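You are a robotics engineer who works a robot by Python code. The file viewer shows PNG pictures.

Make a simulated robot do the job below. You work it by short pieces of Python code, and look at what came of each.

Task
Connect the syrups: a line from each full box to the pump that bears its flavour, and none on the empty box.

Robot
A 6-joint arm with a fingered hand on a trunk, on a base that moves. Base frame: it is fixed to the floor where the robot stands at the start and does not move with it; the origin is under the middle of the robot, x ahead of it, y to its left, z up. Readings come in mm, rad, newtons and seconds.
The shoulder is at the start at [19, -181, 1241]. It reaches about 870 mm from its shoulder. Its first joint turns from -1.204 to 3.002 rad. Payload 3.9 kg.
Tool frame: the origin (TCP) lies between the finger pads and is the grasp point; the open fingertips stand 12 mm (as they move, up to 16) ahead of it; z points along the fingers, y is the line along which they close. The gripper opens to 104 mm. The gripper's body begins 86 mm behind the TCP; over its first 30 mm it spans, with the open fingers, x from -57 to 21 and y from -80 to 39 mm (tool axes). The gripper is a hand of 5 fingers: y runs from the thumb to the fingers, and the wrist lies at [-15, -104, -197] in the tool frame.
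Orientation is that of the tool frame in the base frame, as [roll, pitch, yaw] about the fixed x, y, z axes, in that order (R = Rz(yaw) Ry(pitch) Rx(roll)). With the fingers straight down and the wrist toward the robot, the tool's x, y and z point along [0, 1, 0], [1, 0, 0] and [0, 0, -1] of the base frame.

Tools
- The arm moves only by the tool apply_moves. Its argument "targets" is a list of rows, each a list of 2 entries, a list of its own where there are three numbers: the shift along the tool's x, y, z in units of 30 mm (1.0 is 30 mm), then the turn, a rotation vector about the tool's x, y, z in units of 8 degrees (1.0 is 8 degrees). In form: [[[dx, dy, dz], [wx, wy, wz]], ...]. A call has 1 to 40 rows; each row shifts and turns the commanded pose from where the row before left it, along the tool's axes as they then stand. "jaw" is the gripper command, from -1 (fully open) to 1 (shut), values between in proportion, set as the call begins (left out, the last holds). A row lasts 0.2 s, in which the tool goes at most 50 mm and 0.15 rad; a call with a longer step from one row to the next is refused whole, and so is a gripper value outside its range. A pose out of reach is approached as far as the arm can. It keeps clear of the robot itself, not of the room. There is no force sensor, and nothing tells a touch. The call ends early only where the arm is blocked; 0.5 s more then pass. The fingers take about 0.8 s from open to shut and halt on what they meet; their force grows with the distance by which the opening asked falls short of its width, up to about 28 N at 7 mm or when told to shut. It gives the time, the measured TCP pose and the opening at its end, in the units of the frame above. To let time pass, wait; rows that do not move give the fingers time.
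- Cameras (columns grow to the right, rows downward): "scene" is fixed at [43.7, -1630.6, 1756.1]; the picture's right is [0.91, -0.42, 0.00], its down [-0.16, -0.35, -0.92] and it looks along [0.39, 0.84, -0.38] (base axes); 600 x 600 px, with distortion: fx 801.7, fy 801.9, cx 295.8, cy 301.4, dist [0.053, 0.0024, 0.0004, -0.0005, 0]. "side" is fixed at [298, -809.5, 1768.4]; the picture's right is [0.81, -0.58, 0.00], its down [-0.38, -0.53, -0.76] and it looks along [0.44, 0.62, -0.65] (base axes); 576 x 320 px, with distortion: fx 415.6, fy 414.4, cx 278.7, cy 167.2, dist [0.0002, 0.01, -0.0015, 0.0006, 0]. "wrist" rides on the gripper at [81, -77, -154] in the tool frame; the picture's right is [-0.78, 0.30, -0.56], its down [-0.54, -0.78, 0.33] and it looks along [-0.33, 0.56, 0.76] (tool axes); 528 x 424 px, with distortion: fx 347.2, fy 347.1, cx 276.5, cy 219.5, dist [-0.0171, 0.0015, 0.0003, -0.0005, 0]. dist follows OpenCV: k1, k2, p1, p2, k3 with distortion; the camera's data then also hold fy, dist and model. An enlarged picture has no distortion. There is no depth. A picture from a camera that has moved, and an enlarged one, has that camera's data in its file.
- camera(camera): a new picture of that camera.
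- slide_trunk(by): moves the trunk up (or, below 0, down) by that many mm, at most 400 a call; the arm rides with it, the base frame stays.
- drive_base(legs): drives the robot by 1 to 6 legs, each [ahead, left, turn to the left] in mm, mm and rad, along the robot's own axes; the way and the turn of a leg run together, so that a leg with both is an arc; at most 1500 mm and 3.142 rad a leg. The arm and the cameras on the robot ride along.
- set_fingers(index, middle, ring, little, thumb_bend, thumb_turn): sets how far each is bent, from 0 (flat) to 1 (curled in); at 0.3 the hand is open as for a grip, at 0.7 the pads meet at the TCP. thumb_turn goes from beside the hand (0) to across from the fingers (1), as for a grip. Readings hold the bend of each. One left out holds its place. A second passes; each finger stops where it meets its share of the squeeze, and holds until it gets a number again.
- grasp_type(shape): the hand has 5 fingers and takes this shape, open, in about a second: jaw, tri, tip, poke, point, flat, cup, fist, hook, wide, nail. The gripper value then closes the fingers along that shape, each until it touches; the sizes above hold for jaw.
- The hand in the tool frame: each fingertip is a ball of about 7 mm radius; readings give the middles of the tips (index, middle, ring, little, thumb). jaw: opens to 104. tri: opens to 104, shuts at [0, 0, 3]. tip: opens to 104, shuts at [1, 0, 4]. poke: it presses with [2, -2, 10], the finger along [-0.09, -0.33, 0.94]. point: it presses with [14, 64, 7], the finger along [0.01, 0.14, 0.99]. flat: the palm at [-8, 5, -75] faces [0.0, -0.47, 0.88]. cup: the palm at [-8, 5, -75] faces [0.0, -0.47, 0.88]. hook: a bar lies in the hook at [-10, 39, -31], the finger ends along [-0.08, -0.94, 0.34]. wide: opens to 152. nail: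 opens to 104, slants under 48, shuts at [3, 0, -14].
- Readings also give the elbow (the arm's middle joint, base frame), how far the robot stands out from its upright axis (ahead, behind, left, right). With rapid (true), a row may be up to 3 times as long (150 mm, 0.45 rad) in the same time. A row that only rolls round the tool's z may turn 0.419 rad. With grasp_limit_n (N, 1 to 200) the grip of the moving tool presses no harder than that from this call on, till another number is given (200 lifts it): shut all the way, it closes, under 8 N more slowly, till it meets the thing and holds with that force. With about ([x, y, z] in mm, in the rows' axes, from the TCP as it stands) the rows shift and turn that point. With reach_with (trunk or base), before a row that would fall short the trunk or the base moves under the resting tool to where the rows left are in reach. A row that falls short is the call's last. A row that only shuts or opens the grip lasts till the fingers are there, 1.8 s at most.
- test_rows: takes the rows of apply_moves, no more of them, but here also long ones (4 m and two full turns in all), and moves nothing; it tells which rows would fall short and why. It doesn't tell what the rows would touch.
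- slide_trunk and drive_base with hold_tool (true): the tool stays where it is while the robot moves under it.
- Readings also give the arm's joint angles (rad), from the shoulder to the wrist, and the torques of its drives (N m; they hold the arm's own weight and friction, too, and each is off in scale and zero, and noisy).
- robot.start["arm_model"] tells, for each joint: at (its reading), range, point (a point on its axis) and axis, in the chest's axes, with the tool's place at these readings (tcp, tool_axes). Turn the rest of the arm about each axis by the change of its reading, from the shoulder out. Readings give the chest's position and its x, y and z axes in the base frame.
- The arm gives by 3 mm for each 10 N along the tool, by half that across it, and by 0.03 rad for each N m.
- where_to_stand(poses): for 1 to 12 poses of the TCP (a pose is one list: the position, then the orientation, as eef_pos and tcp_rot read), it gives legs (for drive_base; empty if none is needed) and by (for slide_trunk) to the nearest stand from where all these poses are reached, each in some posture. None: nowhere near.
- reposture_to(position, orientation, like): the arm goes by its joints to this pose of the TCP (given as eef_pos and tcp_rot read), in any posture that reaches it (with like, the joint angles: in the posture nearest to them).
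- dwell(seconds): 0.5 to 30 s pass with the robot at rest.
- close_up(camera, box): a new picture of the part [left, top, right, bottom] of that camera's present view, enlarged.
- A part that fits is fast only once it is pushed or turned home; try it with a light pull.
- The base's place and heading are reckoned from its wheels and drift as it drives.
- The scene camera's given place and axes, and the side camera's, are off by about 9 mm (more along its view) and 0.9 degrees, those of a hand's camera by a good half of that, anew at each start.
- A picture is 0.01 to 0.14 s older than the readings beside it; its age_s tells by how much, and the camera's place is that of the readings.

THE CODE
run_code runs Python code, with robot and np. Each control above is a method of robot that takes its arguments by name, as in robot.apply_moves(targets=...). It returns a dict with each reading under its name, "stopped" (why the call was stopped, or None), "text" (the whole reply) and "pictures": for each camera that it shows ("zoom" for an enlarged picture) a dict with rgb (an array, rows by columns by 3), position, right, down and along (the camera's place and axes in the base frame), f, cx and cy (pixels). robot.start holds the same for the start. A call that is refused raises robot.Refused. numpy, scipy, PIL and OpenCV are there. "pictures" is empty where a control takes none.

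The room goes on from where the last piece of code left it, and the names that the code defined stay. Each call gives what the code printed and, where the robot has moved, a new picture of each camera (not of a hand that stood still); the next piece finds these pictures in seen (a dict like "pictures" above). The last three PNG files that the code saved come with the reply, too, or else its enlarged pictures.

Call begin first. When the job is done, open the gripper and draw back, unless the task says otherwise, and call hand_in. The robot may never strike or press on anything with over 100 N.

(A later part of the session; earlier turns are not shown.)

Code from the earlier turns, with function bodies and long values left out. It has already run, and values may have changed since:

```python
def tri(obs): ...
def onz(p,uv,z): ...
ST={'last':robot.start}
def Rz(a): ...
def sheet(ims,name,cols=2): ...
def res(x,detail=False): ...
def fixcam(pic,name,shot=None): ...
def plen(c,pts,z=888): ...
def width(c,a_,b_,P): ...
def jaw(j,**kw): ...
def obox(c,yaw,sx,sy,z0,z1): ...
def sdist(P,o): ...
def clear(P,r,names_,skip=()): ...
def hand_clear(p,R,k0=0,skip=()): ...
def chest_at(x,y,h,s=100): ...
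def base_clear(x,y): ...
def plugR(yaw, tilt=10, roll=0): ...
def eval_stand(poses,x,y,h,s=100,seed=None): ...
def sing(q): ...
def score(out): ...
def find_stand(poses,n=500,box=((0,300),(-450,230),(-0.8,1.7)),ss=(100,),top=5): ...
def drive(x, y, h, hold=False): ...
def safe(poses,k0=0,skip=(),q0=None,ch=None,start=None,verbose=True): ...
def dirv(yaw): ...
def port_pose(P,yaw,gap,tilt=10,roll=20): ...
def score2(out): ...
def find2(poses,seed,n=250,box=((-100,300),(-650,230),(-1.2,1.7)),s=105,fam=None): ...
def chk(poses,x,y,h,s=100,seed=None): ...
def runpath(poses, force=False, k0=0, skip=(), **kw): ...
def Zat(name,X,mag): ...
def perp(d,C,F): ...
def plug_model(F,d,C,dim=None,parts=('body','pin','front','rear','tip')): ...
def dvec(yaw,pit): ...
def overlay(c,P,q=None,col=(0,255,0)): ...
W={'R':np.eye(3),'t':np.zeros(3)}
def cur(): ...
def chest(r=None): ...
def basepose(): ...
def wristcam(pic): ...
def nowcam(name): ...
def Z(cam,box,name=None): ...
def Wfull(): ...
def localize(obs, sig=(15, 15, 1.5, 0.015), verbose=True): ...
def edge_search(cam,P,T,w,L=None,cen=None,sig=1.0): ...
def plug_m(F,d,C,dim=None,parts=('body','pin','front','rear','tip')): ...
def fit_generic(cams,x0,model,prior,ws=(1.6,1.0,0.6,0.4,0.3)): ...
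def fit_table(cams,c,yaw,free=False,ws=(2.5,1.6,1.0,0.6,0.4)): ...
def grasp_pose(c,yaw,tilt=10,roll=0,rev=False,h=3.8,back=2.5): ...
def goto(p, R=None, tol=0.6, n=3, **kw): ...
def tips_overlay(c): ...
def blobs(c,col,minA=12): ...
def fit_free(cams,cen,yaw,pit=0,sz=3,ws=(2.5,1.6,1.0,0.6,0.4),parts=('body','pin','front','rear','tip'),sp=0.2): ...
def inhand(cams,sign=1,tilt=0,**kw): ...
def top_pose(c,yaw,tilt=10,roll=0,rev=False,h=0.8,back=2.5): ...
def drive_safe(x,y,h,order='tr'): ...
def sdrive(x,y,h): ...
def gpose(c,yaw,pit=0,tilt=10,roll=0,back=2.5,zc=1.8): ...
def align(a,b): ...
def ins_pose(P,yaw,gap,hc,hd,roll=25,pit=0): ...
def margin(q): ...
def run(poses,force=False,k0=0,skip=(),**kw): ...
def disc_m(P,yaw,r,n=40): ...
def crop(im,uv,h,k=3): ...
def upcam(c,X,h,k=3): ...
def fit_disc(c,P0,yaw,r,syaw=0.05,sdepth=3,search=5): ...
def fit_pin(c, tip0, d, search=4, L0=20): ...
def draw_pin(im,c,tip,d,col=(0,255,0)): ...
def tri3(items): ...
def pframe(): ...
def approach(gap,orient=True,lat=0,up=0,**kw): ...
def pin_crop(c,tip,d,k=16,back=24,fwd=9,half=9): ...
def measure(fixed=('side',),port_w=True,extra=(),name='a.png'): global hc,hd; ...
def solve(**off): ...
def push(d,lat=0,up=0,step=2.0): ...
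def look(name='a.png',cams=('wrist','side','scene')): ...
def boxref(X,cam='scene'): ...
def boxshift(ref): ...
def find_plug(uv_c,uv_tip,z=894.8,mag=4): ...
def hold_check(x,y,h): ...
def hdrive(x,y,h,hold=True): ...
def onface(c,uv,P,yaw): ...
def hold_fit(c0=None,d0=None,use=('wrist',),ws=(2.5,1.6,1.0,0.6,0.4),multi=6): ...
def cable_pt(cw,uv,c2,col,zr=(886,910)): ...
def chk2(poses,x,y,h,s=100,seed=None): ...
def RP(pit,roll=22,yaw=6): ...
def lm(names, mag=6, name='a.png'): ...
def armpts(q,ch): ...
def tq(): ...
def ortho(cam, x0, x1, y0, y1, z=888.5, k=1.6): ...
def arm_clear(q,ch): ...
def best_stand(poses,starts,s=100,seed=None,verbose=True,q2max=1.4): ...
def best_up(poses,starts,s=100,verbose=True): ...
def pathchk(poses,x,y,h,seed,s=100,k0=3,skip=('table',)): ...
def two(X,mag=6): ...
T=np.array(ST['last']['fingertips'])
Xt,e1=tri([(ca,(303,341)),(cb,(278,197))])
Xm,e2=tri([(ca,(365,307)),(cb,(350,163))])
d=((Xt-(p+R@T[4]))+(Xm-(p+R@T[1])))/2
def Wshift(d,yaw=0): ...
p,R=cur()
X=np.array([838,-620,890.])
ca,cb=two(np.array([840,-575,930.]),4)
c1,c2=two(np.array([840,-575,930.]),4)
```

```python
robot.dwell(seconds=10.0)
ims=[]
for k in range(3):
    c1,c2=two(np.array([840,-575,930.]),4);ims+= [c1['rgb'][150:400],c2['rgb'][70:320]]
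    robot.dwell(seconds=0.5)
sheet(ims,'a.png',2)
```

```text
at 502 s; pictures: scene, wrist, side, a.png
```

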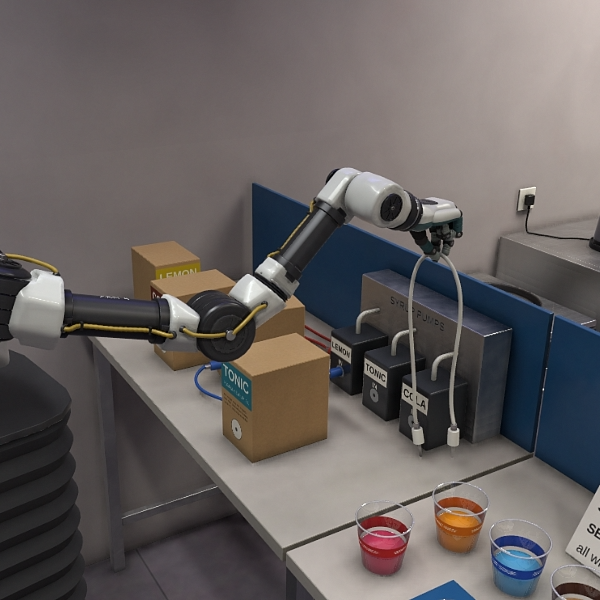

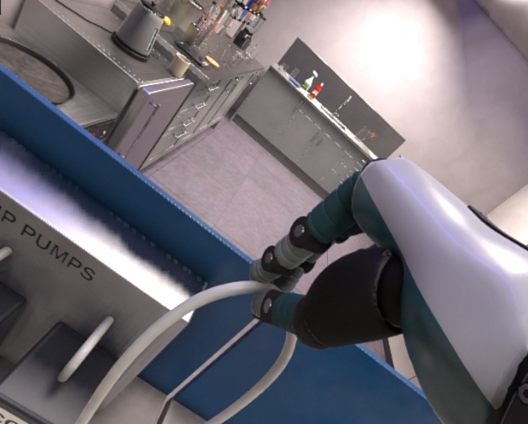

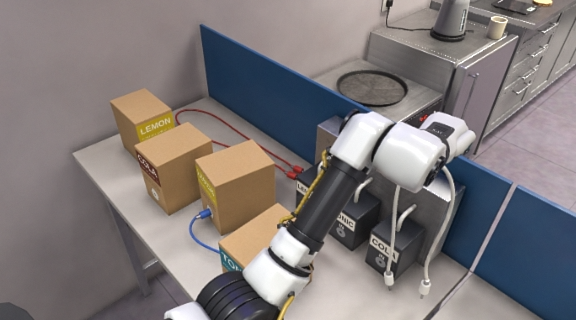

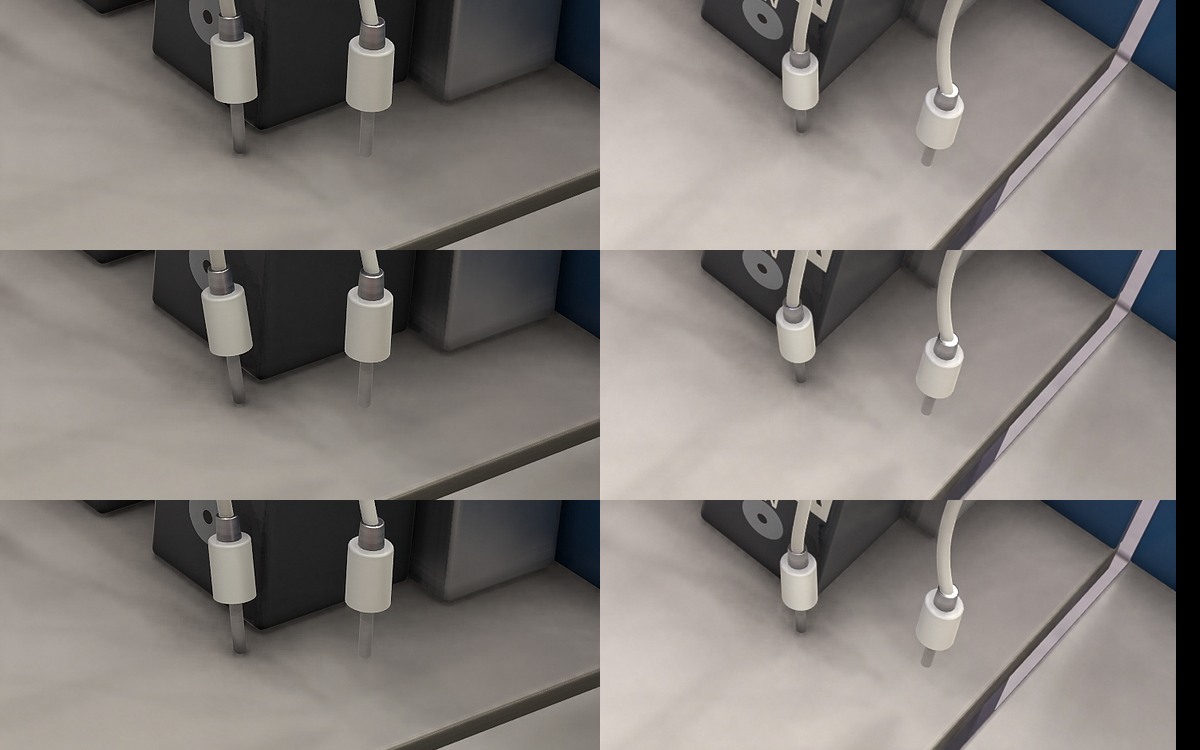

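```python
p,R=cur()
for a,b in [((238,305),(201,202)),((365,308),(326,236))]:
    X,e=tri([(c1,a),(c2,b)]);print(X.round(),(X-p).round(),e.round(1))
print(p)
Rl=lambda r,y=102:plugR(y,0,r)
ok=runpath([(p+[-8,3,-20],Rl(-28)),(p+[-22,5,-36],Rl(-28)),(p+[-50,7,-55],Rl(-26)),(p+[-100,10,-85],Rl(-24))],k0=3)
c1,c2=two(np.array([820,-555,950.]),3);sheet([c1['rgb'],c2['rgb']],'a.png',2)
```

```text
[ 857. -505.  882.] [  -0.    7. -428.] [0.7 0.7]
[ 878. -574.  916.] [  21.  -63. -394.] [0. 0.]
[ 857.152 -511.818 1309.523]
[ 757. -502. 1225.] err 0.0 marg 0.55 sing 125 [ 0.77  0.31  1.71  0.27 -1.41  0.06] (196.8, 'thumb', 'tonic') (156.4, 'el', 'tonic')
t 504.1 pos [ 733.  -505.5 1224.2] rot [2.724 0.001 1.785] w 0.2 stop None
   err [-1.883  0.416  0.7  ] [0.782, 0.288, 0.0, 1.709, 0.239, -1.422, 0.063]
at 504 s; pictures: scene, wrist, side, a.png
```

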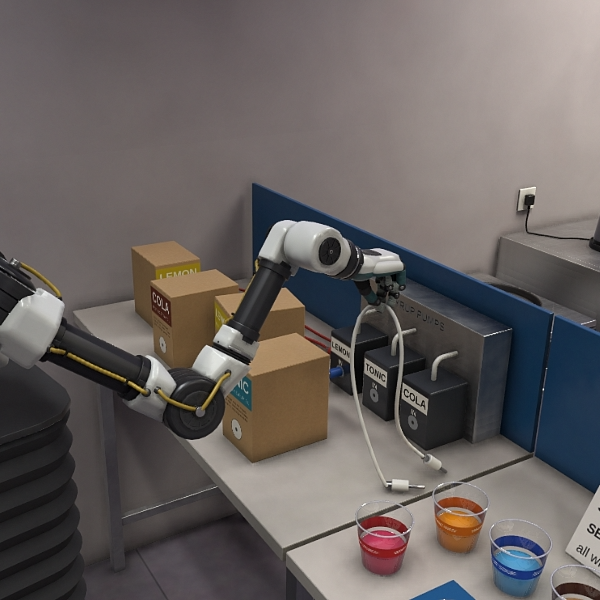

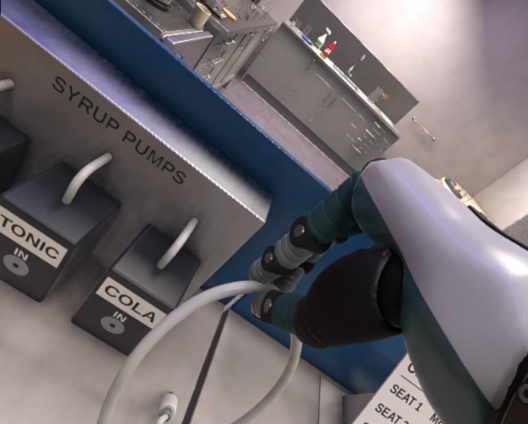

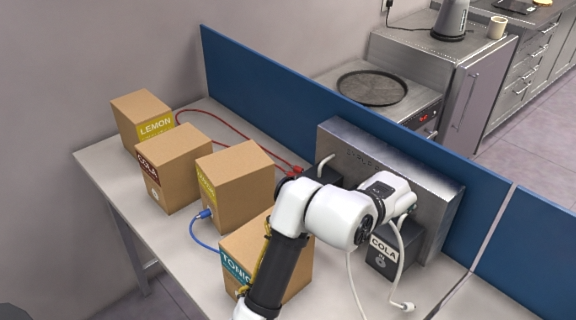

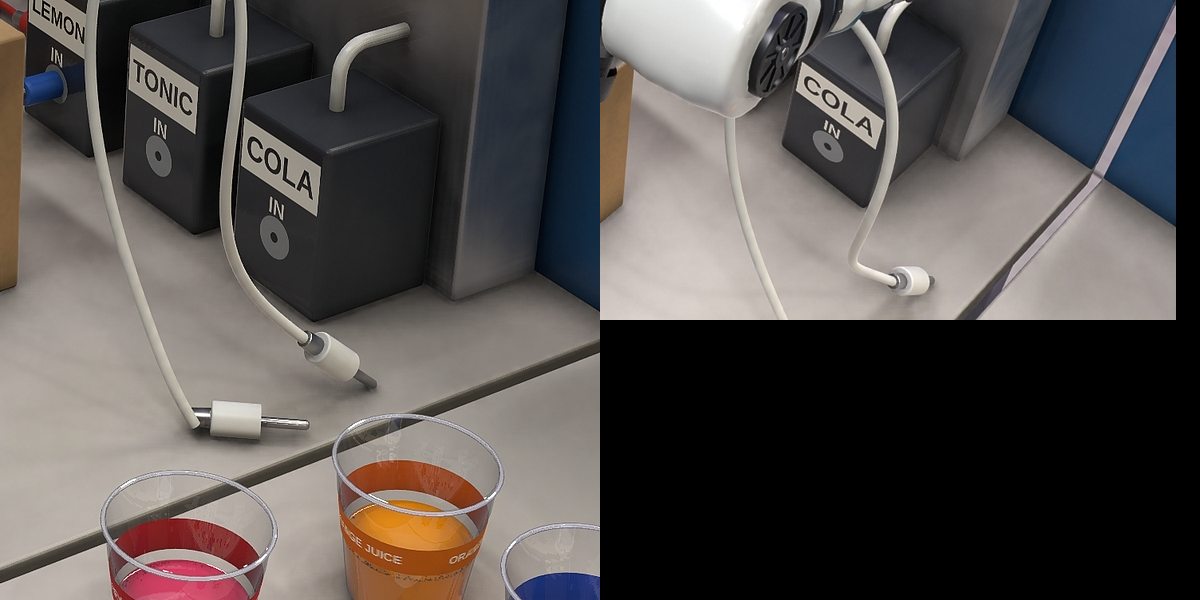

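```python
ok=runpath([(np.array([780,-510,1270.]),Rl(-26)),(np.array([790,-520,1325.]),Rl(-28,96))],k0=3,)
robot.dwell(seconds=1.0)
ok=runpath([(np.array([800+5*k,-520+0.25*k,1325.]),Rl(-28,96)) for k in range(12)],k0=3)
robot.dwell(seconds=12.0)
c1,c2=two(np.array([840,-555,930.]),4);sheet([c1['rgb'],c2['rgb']],'a.png',2);print(cur()[0],ST['last']['fingertips'])
```

```text
[ 790. -520. 1325.] err 0.0 marg 0.53 sing 130 [ 1.03  0.28  1.53  0.15 -1.44  0.07] (252.9, 'pipM', 'panel') (169.0, 'up', 'tonic')
t 507.1 pos [ 770.  -523.  1322.7] rot [ 2.659 -0.004  1.689] w 0.2 stop None
   err [ 2.058  0.658 -1.277] [1.051, 0.267, 0.0, 1.515, 0.143, -1.442, 0.063]
[ 855. -517. 1325.] err 0.0 marg 0.49 sing 105 [ 1.2   0.24  1.15  0.12 -1.22  0.  ] (247.0, 'pipM', 'part') (182.3, 'up', 'tonic')
t 510.9 pos [ 831.9 -521.3 1323.6] rot [2.649 0.002 1.69 ] w 0.2 stop None
   err [-1.026 -1.13  -0.377] [1.206, 0.236, 0.0, 1.157, 0.113, -1.229, -0.002]
[ 853.974 -518.38  1324.623] [[9.0, 2.5, 4.4], [-7.7, 5.4, 4.5], [-25.8, -4.2, -66.0], [-37.6, -5.7, -70.7], [0.3, -13.5, 3.5]]
at 523 s; pictures: scene, wrist, side, a.png
```

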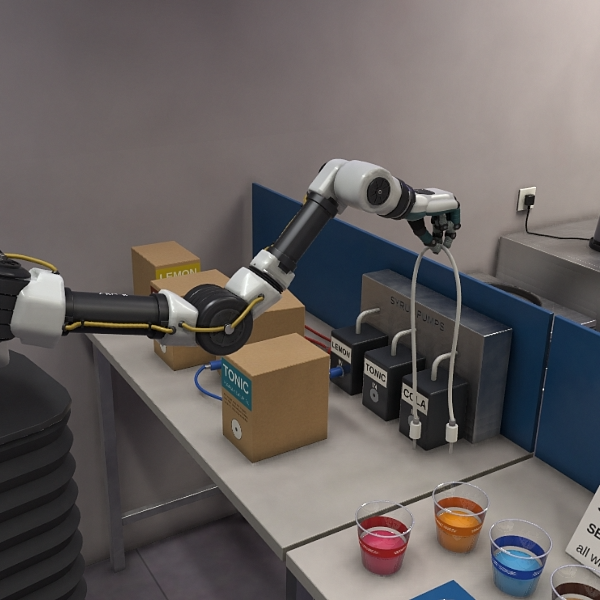

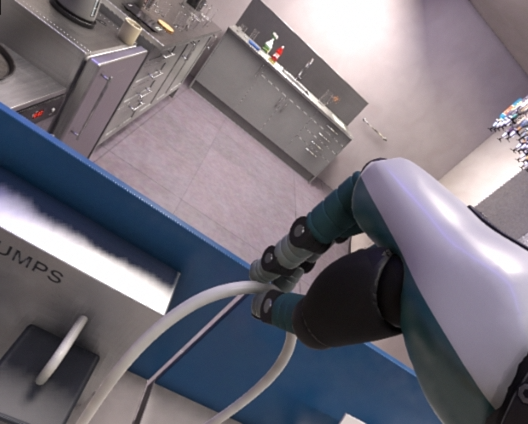

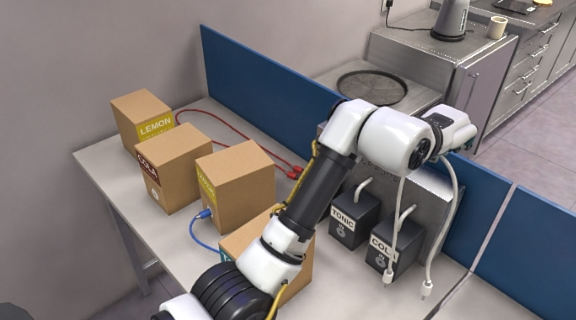

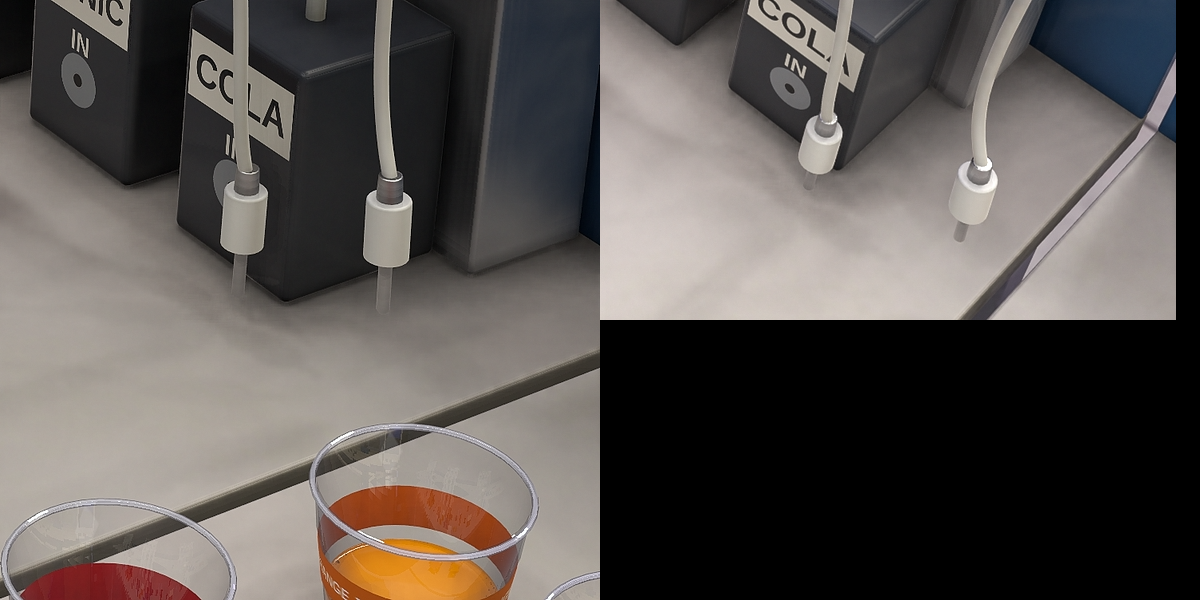

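```python
p,R=cur()
ok=runpath([(p+[0,0,-13],Rl(-28,96)),(p+[-12,0,-17],Rl(-28,96)),(p+[-30,0,-23],Rl(-28,96)),(p+[-50,1,-32],Rl(-28,96)),(p+[-70,2,-44],Rl(-27,96)),(p+[-92,3,-58],Rl(-26,96)),(p+[-115,4,-74],Rl(-25,96)),(p+[-140,5,-95],Rl(-24,96))],k0=3)
c1,c2=two(np.array([820,-555,950.]),3);sheet([c1['rgb'],c2['rgb']],'a.png',2)
```

```text
[ 714. -513. 1230.] err 0.0 marg 0.48 sing 106 [ 0.69  0.31  1.9   0.17 -1.52  0.18] (201.8, 'thumb', 'tonic') (161.2, 'el', 'tonic')
t 525.2 pos [ 691.6 -516.9 1230.3] rot [2.722 0.005 1.683] w 0.2 stop None
   err [-0.238  1.073  1.7  ] [0.703, 0.281, 0.0, 1.892, 0.134, -1.532, 0.159]
at 525 s; pictures: scene, wrist, side, a.png
```

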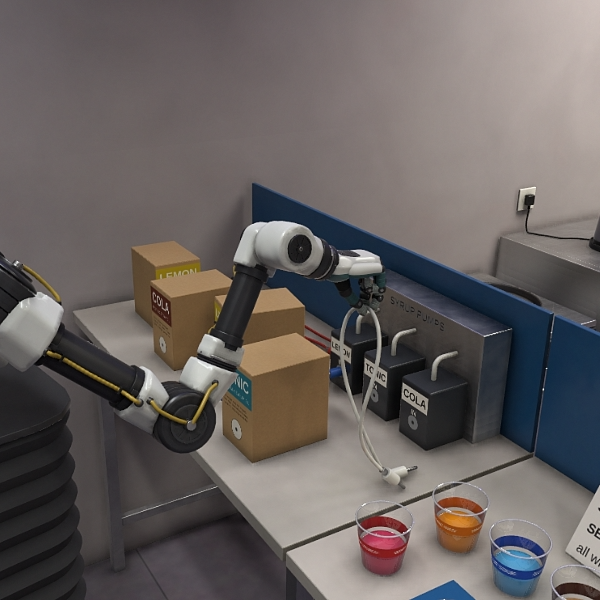

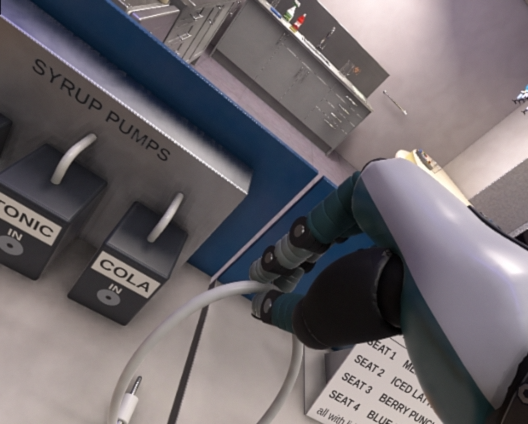

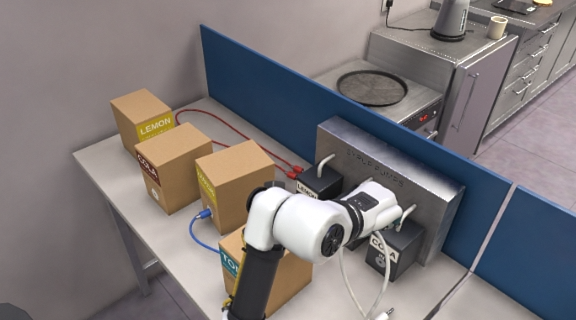

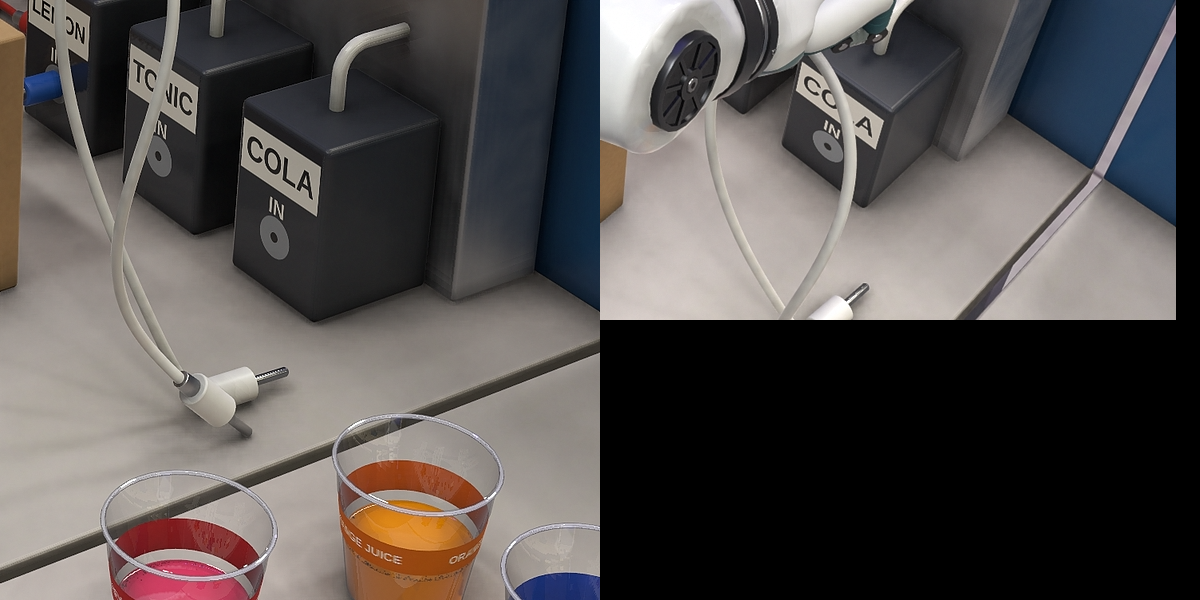

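```python
ok=runpath([(np.array([675,-518,1190.]),Rl(-22,96)),(np.array([635,-524,1140.]),Rl(-20,94)),(np.array([595,-530,1085.]),Rl(-16,92))],k0=3)
c1=Zat('scene',np.array([720,-555,950.]),2.5);sheet([c1['rgb']],'a.png',1)
```

```text
[ 595. -530. 1085.] err 0.0 marg 0.29 sing 72 [ 0.15  0.37  2.23  0.1  -1.47  0.37] (127.5, 'thumb', 'tonic') (181.0, 'fore', 'tonic')
t 528.2 pos [ 572.2 -536.4 1085.8] rot [ 2.863 -0.003  1.629] w 0.2 stop None
   err [-0.888 -0.383  1.823] [0.157, 0.354, 0.0, 2.224, 0.099, -1.473, 0.354]
at 528 s; pictures: scene, wrist, side, a.png
```

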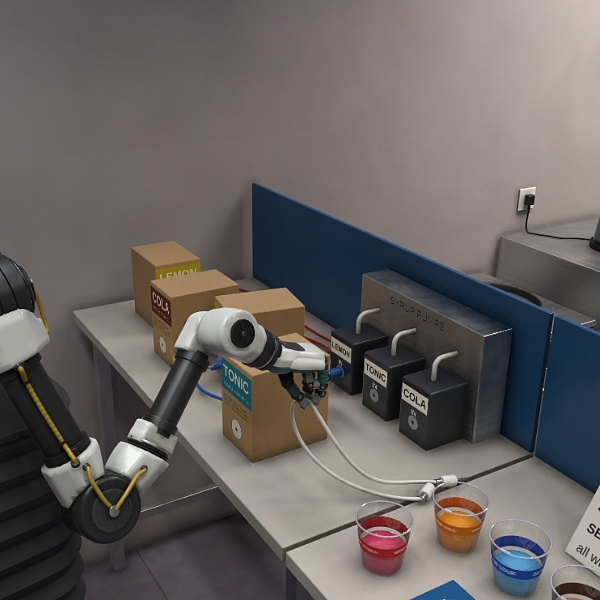

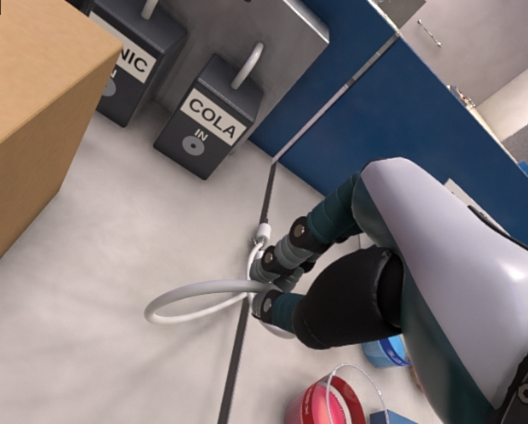

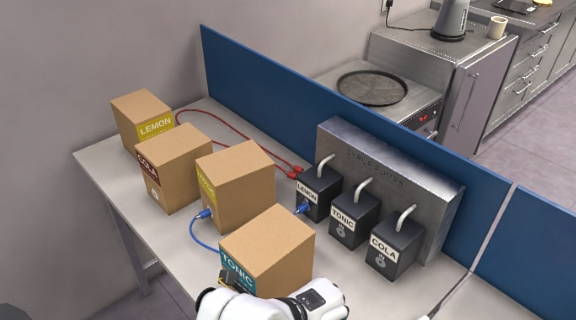

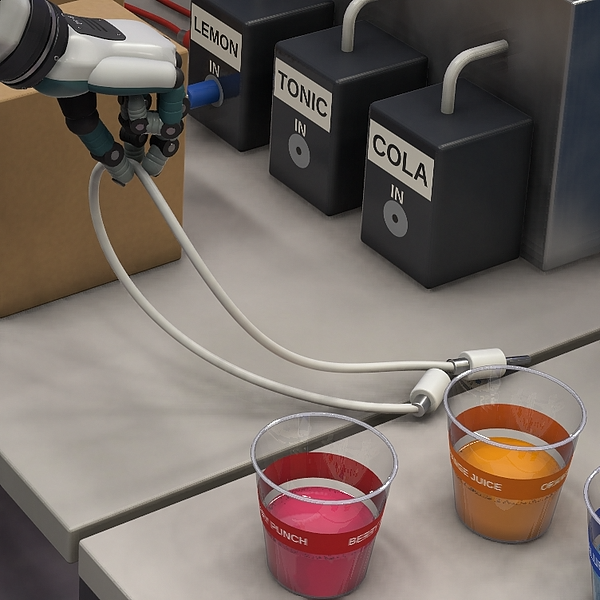

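```python
ok=runpath([(np.array([575,-522,1085.]),Rl(-16,100)),(np.array([555,-512,1080.]),Rl(-16,108)),(np.array([540,-505,1070.]),Rl(-16,114))],k0=3)
c1=Zat('scene',np.array([700,-555,950.]),2.5);sheet([c1['rgb']],'a.png',1)
```

```text
[ 540. -505. 1070.] err 0.0 marg 0.14 sing 43 [-0.12  0.72  2.38  0.49 -1.18  0.37] (83.2, 'pipI', 'tonic') (222.3, 'fore', 'tonic')
t 530.4 pos [ 519.6 -511.7 1066. ] rot [2.863 0.002 1.993] w 0.2 stop None
   err [ 1.81  -0.057 -2.977] [-0.101, 0.658, 0.0, 2.381, 0.463, -1.222, 0.34]
at 530 s; pictures: scene, wrist, side, a.png
```

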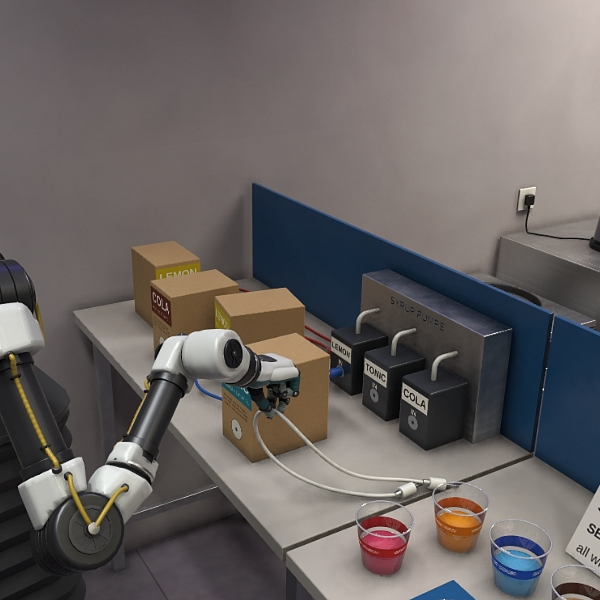

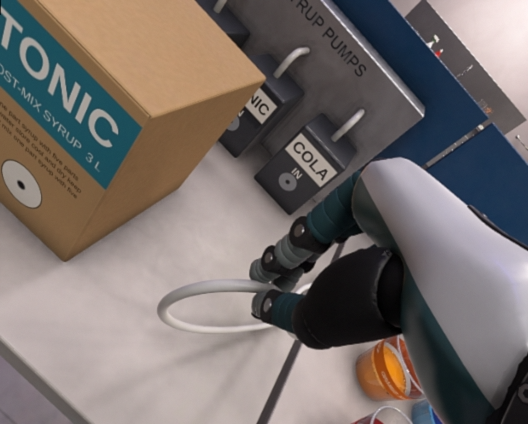

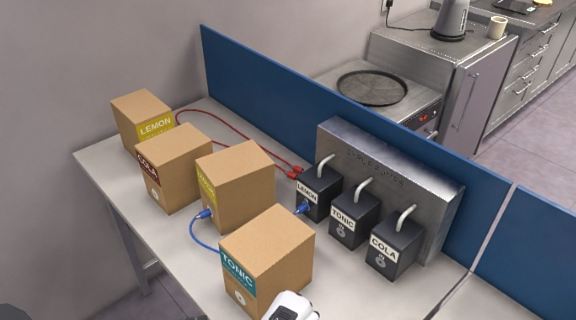

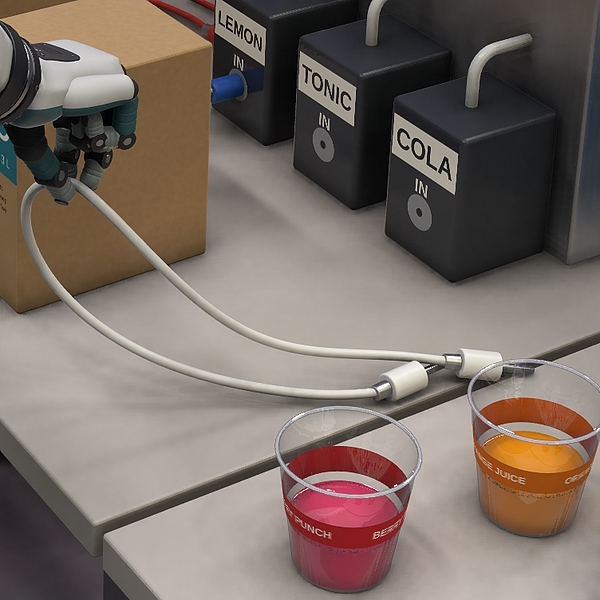

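```python
print(onz(c1,(405,380),894.8),onz(c1,(480,363),894.8))
ok=runpath([(np.array([560,-495,1110.]),plugR(114,8,-18)),(np.array([585,-480,1160.]),plugR(114,16,-20)),(np.array([600,-475,1185.]),plugR(114,20,-22))],k0=3)
c1=Zat('scene',np.array([700,-535,1000.]),2.2);sheet([c1['rgb']],'a.png',1)
```

```text
[ 763.045 -601.827  894.8  ] [ 824.797 -606.224  894.8  ]
[ 600. -475. 1185.] err 0.0 marg 0.28 sing 49 [ 0.22  0.94  2.21  1.06 -1.04  0.47] (140.3, 'thumb', 'tonic') (268.2, 'fore', 'tonic')
t 532.0 pos [ 577.2 -481.9 1184.7] rot [ 2.736 -0.325  2.138] w 0.2 stop None
   err [-0.238 -0.946  0.723] [0.232, 0.923, 0.0, 2.222, 1.049, -1.066, 0.483]
at 532 s; pictures: scene, wrist, side, a.png
```

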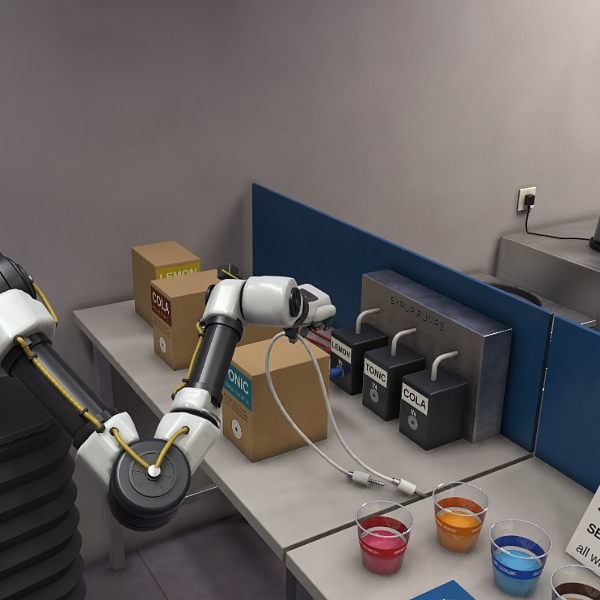

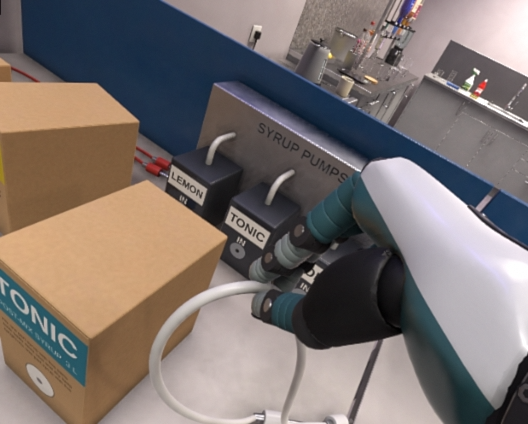

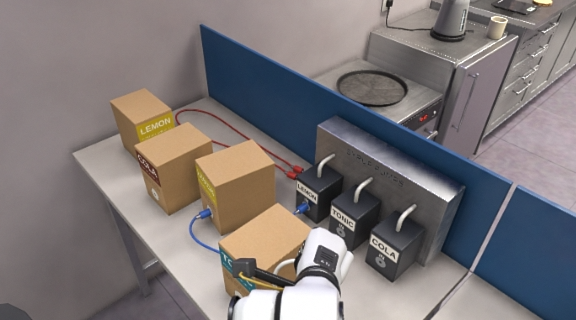

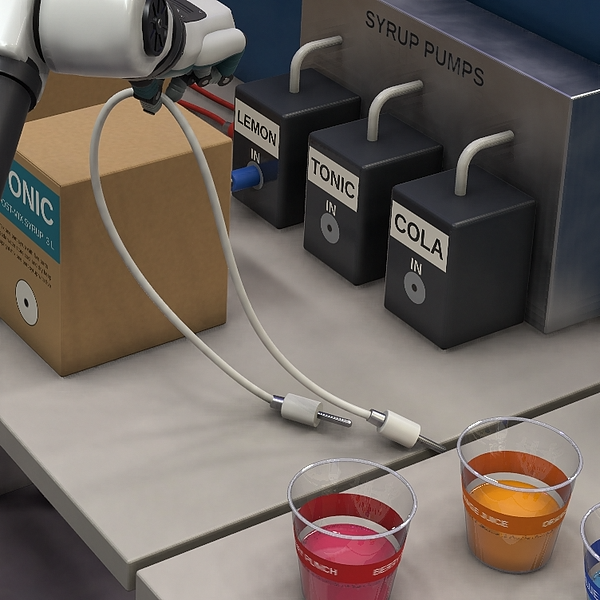

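```python
ok=runpath([(np.array([600,-485,1190.]),plugR(135,10,-15)),(np.array([590,-500,1170.]),plugR(150,5,-8))],k0=3)
c0=Zat('scene',np.array([700,-535,1000.]),2.2)
sheet([c0['rgb']],'a.png',1)
```

```text
[ 590. -500. 1170.] err 0.0 marg 0.37 sing 69 [ 0.55  0.79  1.95  1.39 -1.63 -0.24] (138.4, 'pipI', 'tonic') (251.9, 'el', 'cups')
t 534.6 pos [ 567.1 -505.3 1167.8] rot [ 2.999 -0.088  2.644] w 0.2 stop None
   err [-0.617  0.776 -1.177] [0.552, 0.78, 0.0, 1.962, 1.382, -1.641, -0.229]
at 535 s; pictures: scene, wrist, side, a.png
```

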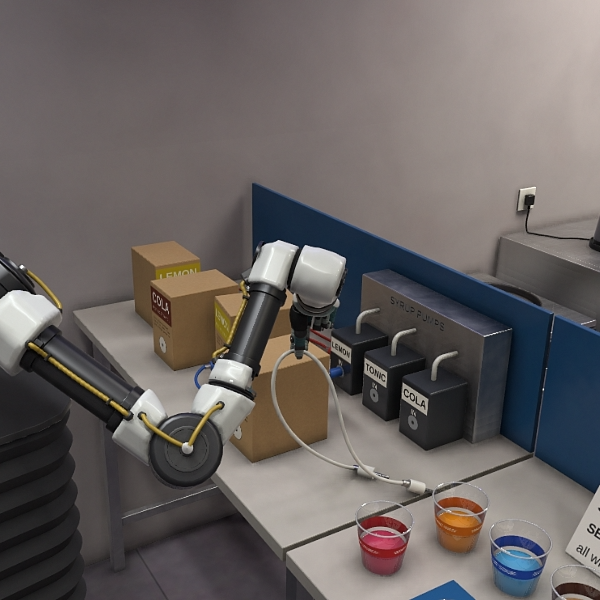

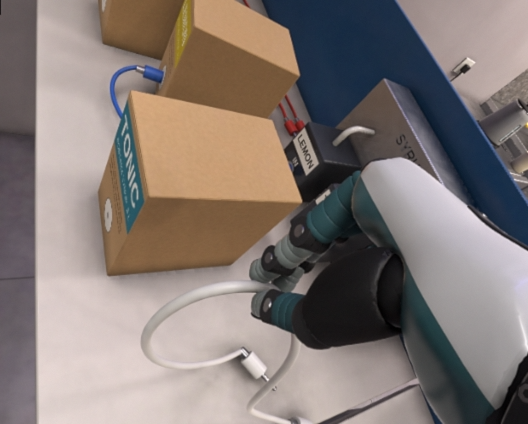

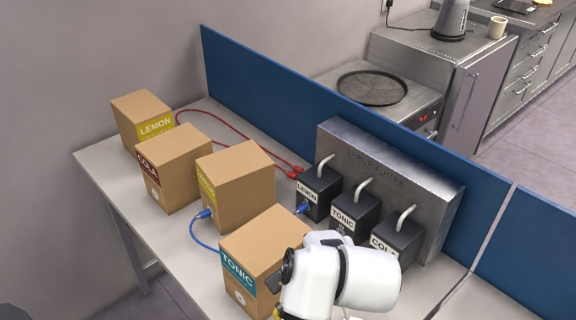

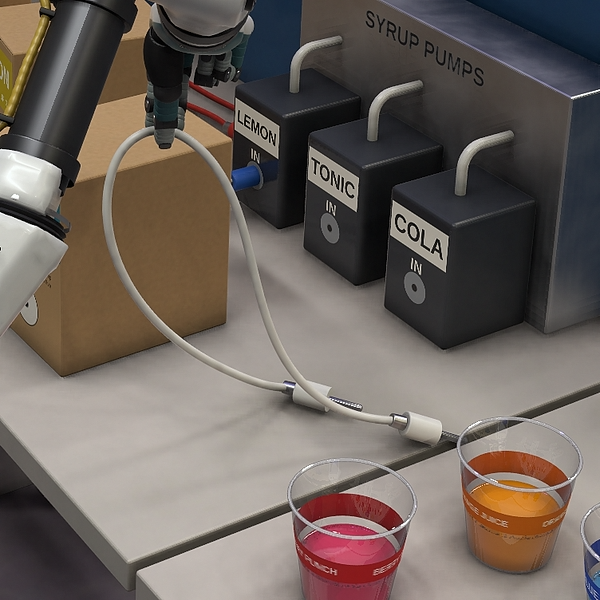

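```python
ok=runpath([(np.array([585,-520,1165.]),plugR(115,5,-8))],k0=3)
b=basepose();print(b)
hdrive(b[0]-75,b[1]-20,0.25)
ok=runpath([(np.array([540,-555,1150.]),plugR(112,5,-6)),(np.array([490,-585,1125.]),plugR(108,5,-4)),(np.array([455,-595,1090.]),plugR(106,5,-2))],k0=3)
c0=Zat('scene',np.array([660,-555,980.]),2.0)
sheet([c0['rgb']],'a.png',1)
```

```text
[ 585. -520. 1165.] err 0.0 marg 0.28 sing 47 [ 0.33  0.86  2.23  0.93 -1.5   0.39] (138.3, 'pipI', 'tonic') (255.9, 'el', 'cups')
t 536.5 pos [ 563.3 -527.  1165.6] rot [ 3.002 -0.085  2.027] w 0.2 stop None
   err [ 0.325 -0.877  1.623] [0.351, 0.826, 0.0, 2.234, 0.916, -1.541, 0.389]
[  53.37  -337.821    0.247]
hold check err 0.0 marg 0.28 sing 47 base 232 (262.9, 'el', 'cups') [ 0.61  0.49  1.92  0.69 -1.68  0.11]
  base [ -17.33 -353.98    0.25] tool [ 587.  -520.3 1167.2] None
[ 540. -555. 1150.] err 0.0 marg 0.34 sing 63 [ 0.4   0.75  2.09  0.85 -1.57  0.3 ] (158.0, 'pipI', 'tonic') (275.9, 'up', 'table')
[ 490. -585. 1125.] err 6.0 marg 0.25 sing 5 [-0.13  1.46  2.26  0.99 -0.93  0.78] (166.8, 'pipI', 'tonic') (311.2, 'fore', 'tonic')
[ 455. -595. 1090.] err 82.4 marg 0.15 sing 15 [-0.31  1.56  2.36  0.99 -0.79  0.85] (169.8, 'pipR', 'cups') (324.7, 'fore', 'tonic')
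NOT RUN
at 539 s; pictures: scene, wrist, side, a.png
```

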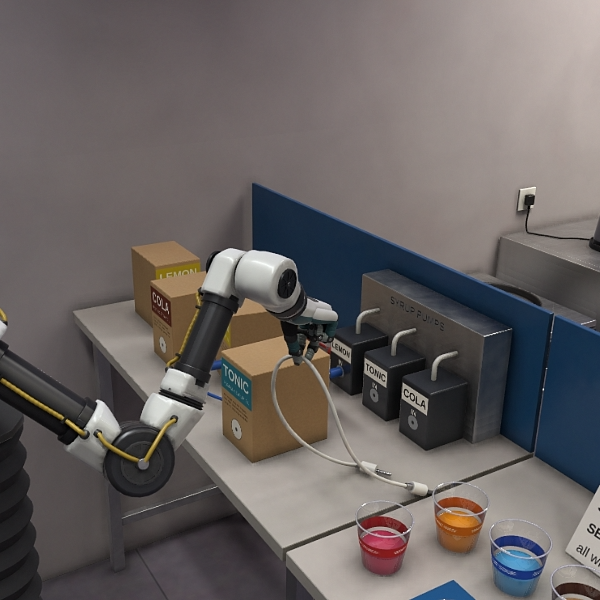

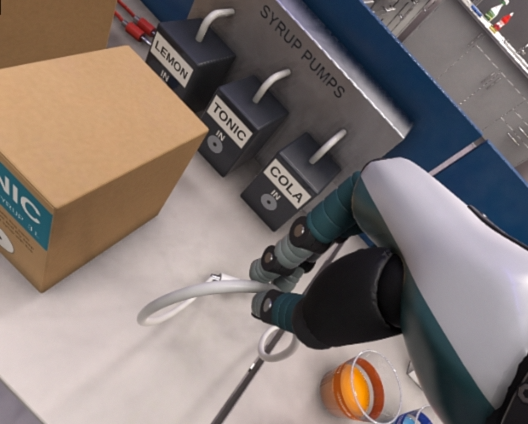

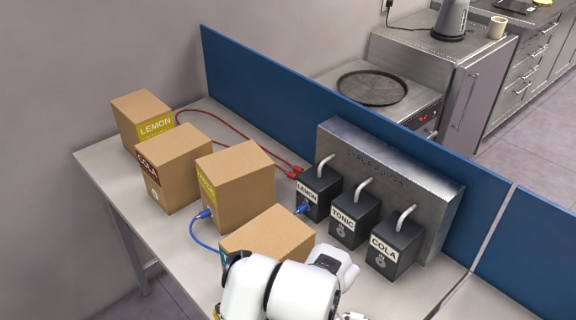

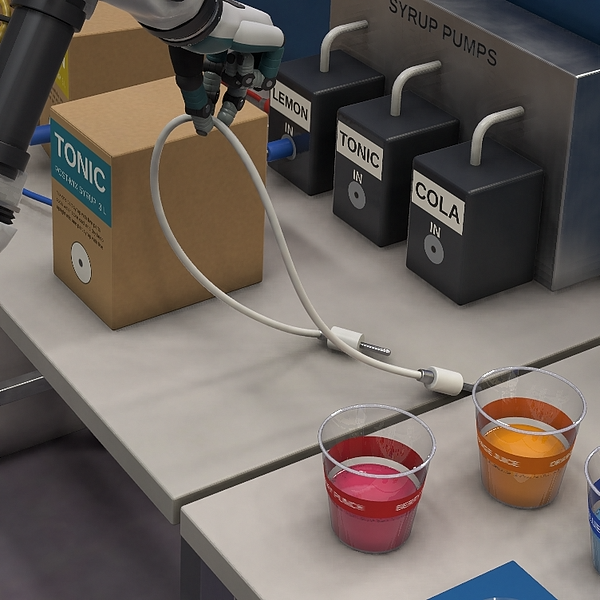

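```python
hdrive(-55,-440,0.22)
ok=runpath([(np.array([540,-555,1150.]),plugR(110,5,-6)),(np.array([490,-585,1125.]),plugR(104,5,-4)),(np.array([455,-595,1090.]),plugR(100,5,-2))],k0=3)
c0=Zat('scene',np.array([660,-555,980.]),2.0)
sheet([c0['rgb']],'a.png',1)
```

```text
hold check err 0.0 marg 0.28 sing 93 base 292 (251.5, 'el', 'tonic') [ 0.8   0.11  1.67  0.33 -1.7  -0.07]
  base [ -55.86 -440.03    0.22] tool [ 588.8 -517.5 1166.9] None
[ 455. -595. 1090.] err 0.0 marg 0.18 sing 68 [ 0.32  0.29  2.21  0.32 -1.81  0.28] (168.9, 'pipR', 'cups') (295.2, 'el', 'table')
t 543.2 pos [ 433.1 -602.4 1088.8] rot [ 3.106 -0.084  1.761] w 0.2 stop None
   err [-0.765  0.281 -0.177] [0.326, 0.26, 0.0, 2.213, 0.29, -1.829, 0.257]
at 543 s; pictures: scene, wrist, side, a.png
```

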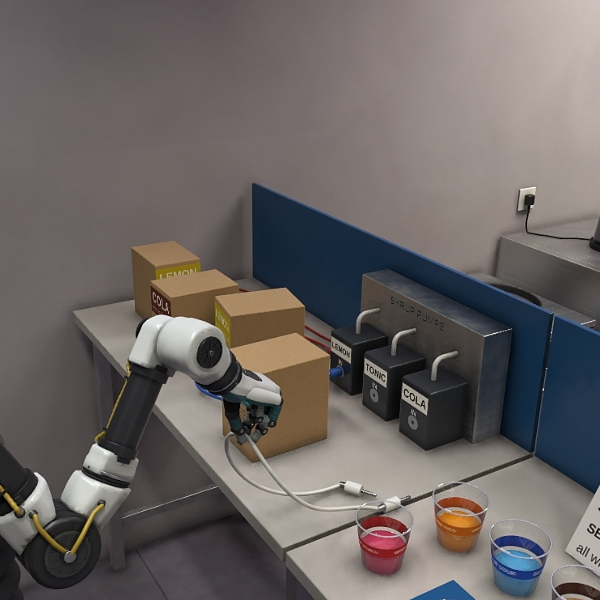

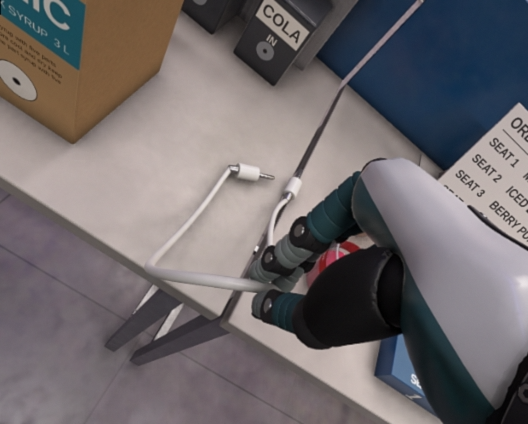

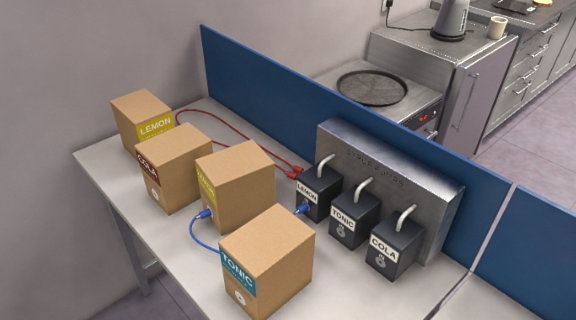

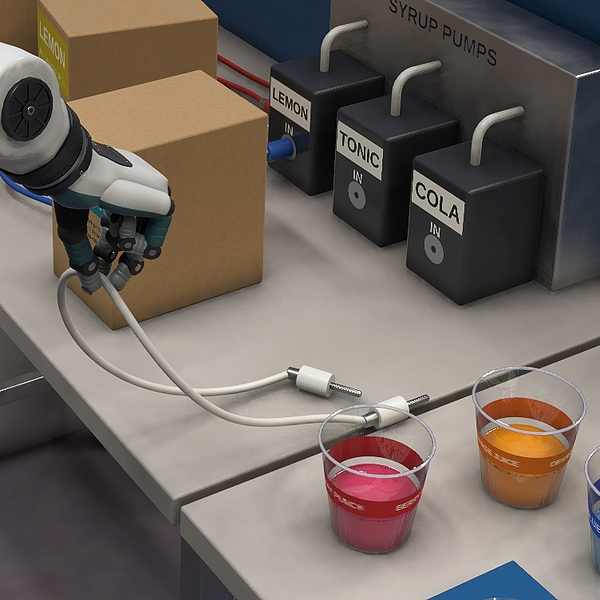

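```python
ok=runpath([(np.array([440,-570,1030.]),plugR(100,3,0)),(np.array([440,-550,970.]),plugR(102,0,0)),(np.array([465,-540,935.]),plugR(104,0,0))],k0=3)
c0=Zat('scene',np.array([660,-555,920.]),2.2)
sheet([c0['rgb']],'a.png',1)
```

```text
[ 465. -540.  935.] err 0.0 marg 0.20 sing 115 [ 0.17 -0.05  1.87 -0.03 -1.39 -0.03] (63.5, 'pipI', 'table') (197.2, 'fore', 'tonic')
t 545.1 pos [ 441.7 -547.6  934.1] rot [-3.134 -0.003  1.823] w 0.2 stop None
   err [-1.512 -0.026  0.123] [0.178, -0.063, 0.0, 1.869, -0.045, -1.405, -0.035]
at 545 s; pictures: scene, wrist, side, a.png
```

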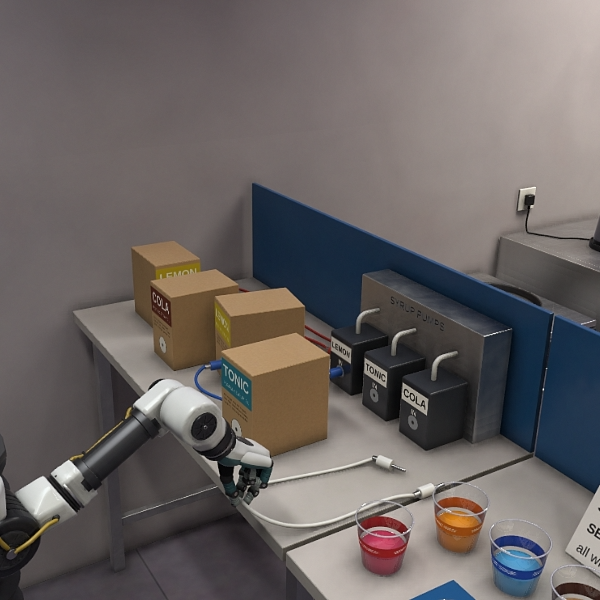

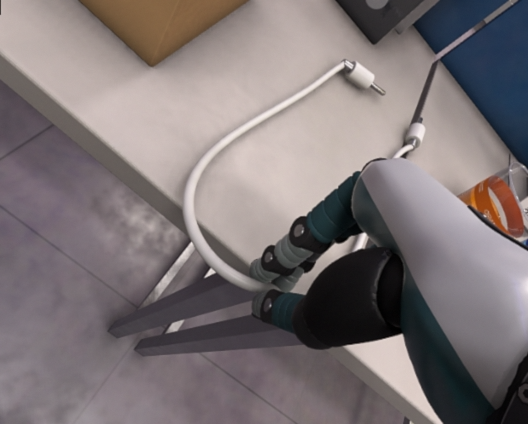

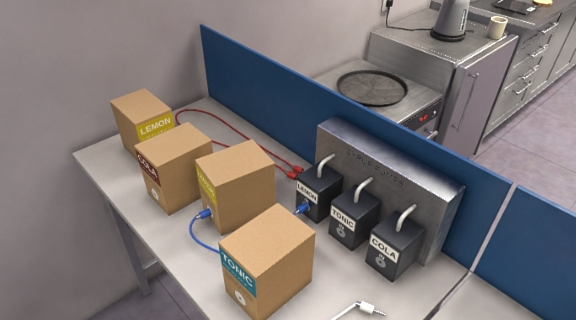

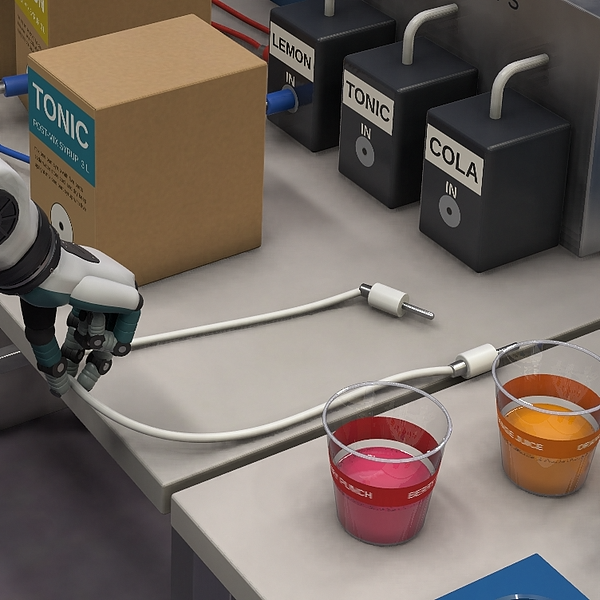

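```python
for yw in (-60,-40,-20,0,20):
    print('yaw',yw)
    for y in (-490,-510,-530,-550):
        print('  ',y,[ (x,)+(lambda h:(round(h[0]),h[1][:4],h[2][:3]))(hand_clear(*gpose(np.array([x,y,894.8]),yw,0,9,4),3,('table',))) for x in (720,750,780,810)])
cf=Wfull();print(onz(cf,(361,75),894.8),onz(cf,(415,134),894.8),onz(c0,(387,299),894.8),onz(c0,(476,361),894.8))
```

```text
yaw -60
   -490 [(720, 10, 'wris', 'ton'), (750, 36, 'wris', 'ton'), (780, 26, 'neck', 'pC'), (810, 5, 'neck', 'pC')]
   -510 [(720, 21, 'wris', 'ton'), (750, 44, 'wris', 'ton'), (780, 21, 'wris', 'pCp'), (810, -4, 'wris', 'pCp')]
   -530 [(720, 35, 'wris', 'ton'), (750, 48, 'wris', 'pCp'), (780, 20, 'wris', 'pCp'), (810, -7, 'wris', 'pCp')]
   -550 [(720, 51, 'wris', 'ton'), (750, 49, 'wris', 'pCp'), (780, 21, 'wris', 'pCp'), (810, -5, 'wris', 'pCp')]
yaw -40
   -490 [(720, -20, 'wris', 'ton'), (750, 2, 'wris', 'ton'), (780, 25, 'cam', 'pCp'), (810, 4, 'cam', 'pCp')]
   -510 [(720, -8, 'wris', 'ton'), (750, 11, 'wris', 'ton'), (780, 35, 'wris', 'ton'), (810, 22, 'cam', 'pCp')]
   -530 [(720, 9, 'wris', 'ton'), (750, 24, 'wris', 'ton'), (780, 45, 'wris', 'ton'), (810, 23, 'wris', 'pCp')]
   -550 [(720, 27, 'wris', 'ton'), (750, 39, 'wris', 'ton'), (780, 51, 'wris', 'pC'), (810, 23, 'wris', 'pCp')]
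yaw -20
   -490 [(720, -28, 'wris', 'ton'), (750, -24, 'wris', 'ton'), (780, -3, 'wris', 'ton'), (810, 1, 'cam', 'pCp')]
   -510 [(720, -15, 'wris', 'ton'), (750, -10, 'wris', 'ton'), (780, 6, 'wris', 'ton'), (810, 5, 'cam', 'pCp')]
   -530 [(720, 2, 'wris', 'ton'), (750, 6, 'wris', 'ton'), (780, 19, 'wris', 'ton'), (810, 18, 'cam', 'pCp')]
   -550 [(720, 21, 'wris', 'ton'), (750, 24, 'wris', 'ton'), (780, 35, 'wris', 'ton'), (810, 36, 'cam', 'pCp')]
yaw 0
   -490 [(720, -24, 'wris', 'ton'), (750, -22, 'wris', 'ton'), (780, -18, 'wris', 'ton'), (810, -1, 'wris', 'ton')]
   -510 [(720, -9, 'wris', 'ton'), (750, -6, 'wris', 'ton'), (780, -2, 'wris', 'ton'), (810, 11, 'wris', 'ton')]
   -530 [(720, 9, 'wris', 'ton'), (750, 12, 'wris', 'ton'), (780, 16, 'wris', 'ton'), (810, 21, 'cam', 'pCp')]
   -550 [(720, 27, 'wris', 'ton'), (750, 31, 'wris', 'ton'), (780, 34, 'wris', 'ton'), (810, 30, 'cam', 'pCp')]
yaw 20
   -490 [(720, -10, 'wris', 'ton'), (750, -7, 'wris', 'ton'), (780, -4, 'wris', 'ton'), (810, 0, 'wris', 'ton')]
   -510 [(720, 7, 'wris', 'ton'), (750, 11, 'wris', 'ton'), (780, 14, 'wris', 'ton'), (810, 18, 'wris', 'ton')]
   -530 [(720, 26, 'wris', 'ton'), (750, 29, 'wris', 'ton'), (780, 33, 'wris', 'ton'), (810, 36, 'wris', 'ton')]
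   -550 [(720, 45, 'wris', 'ton'), (750, 49, 'wris', 'ton'), (780, 52, 'wris', 'ton'), (810, 47, 'cam', 'pCp')]
[ 777.131 -504.303  894.8  ] [ 791.805 -606.552  894.8  ] [ 770.658 -509.823  894.8  ] [ 790.622 -617.826  894.8  ]
at 545 s; pictures: none, as the robot has not moved
```

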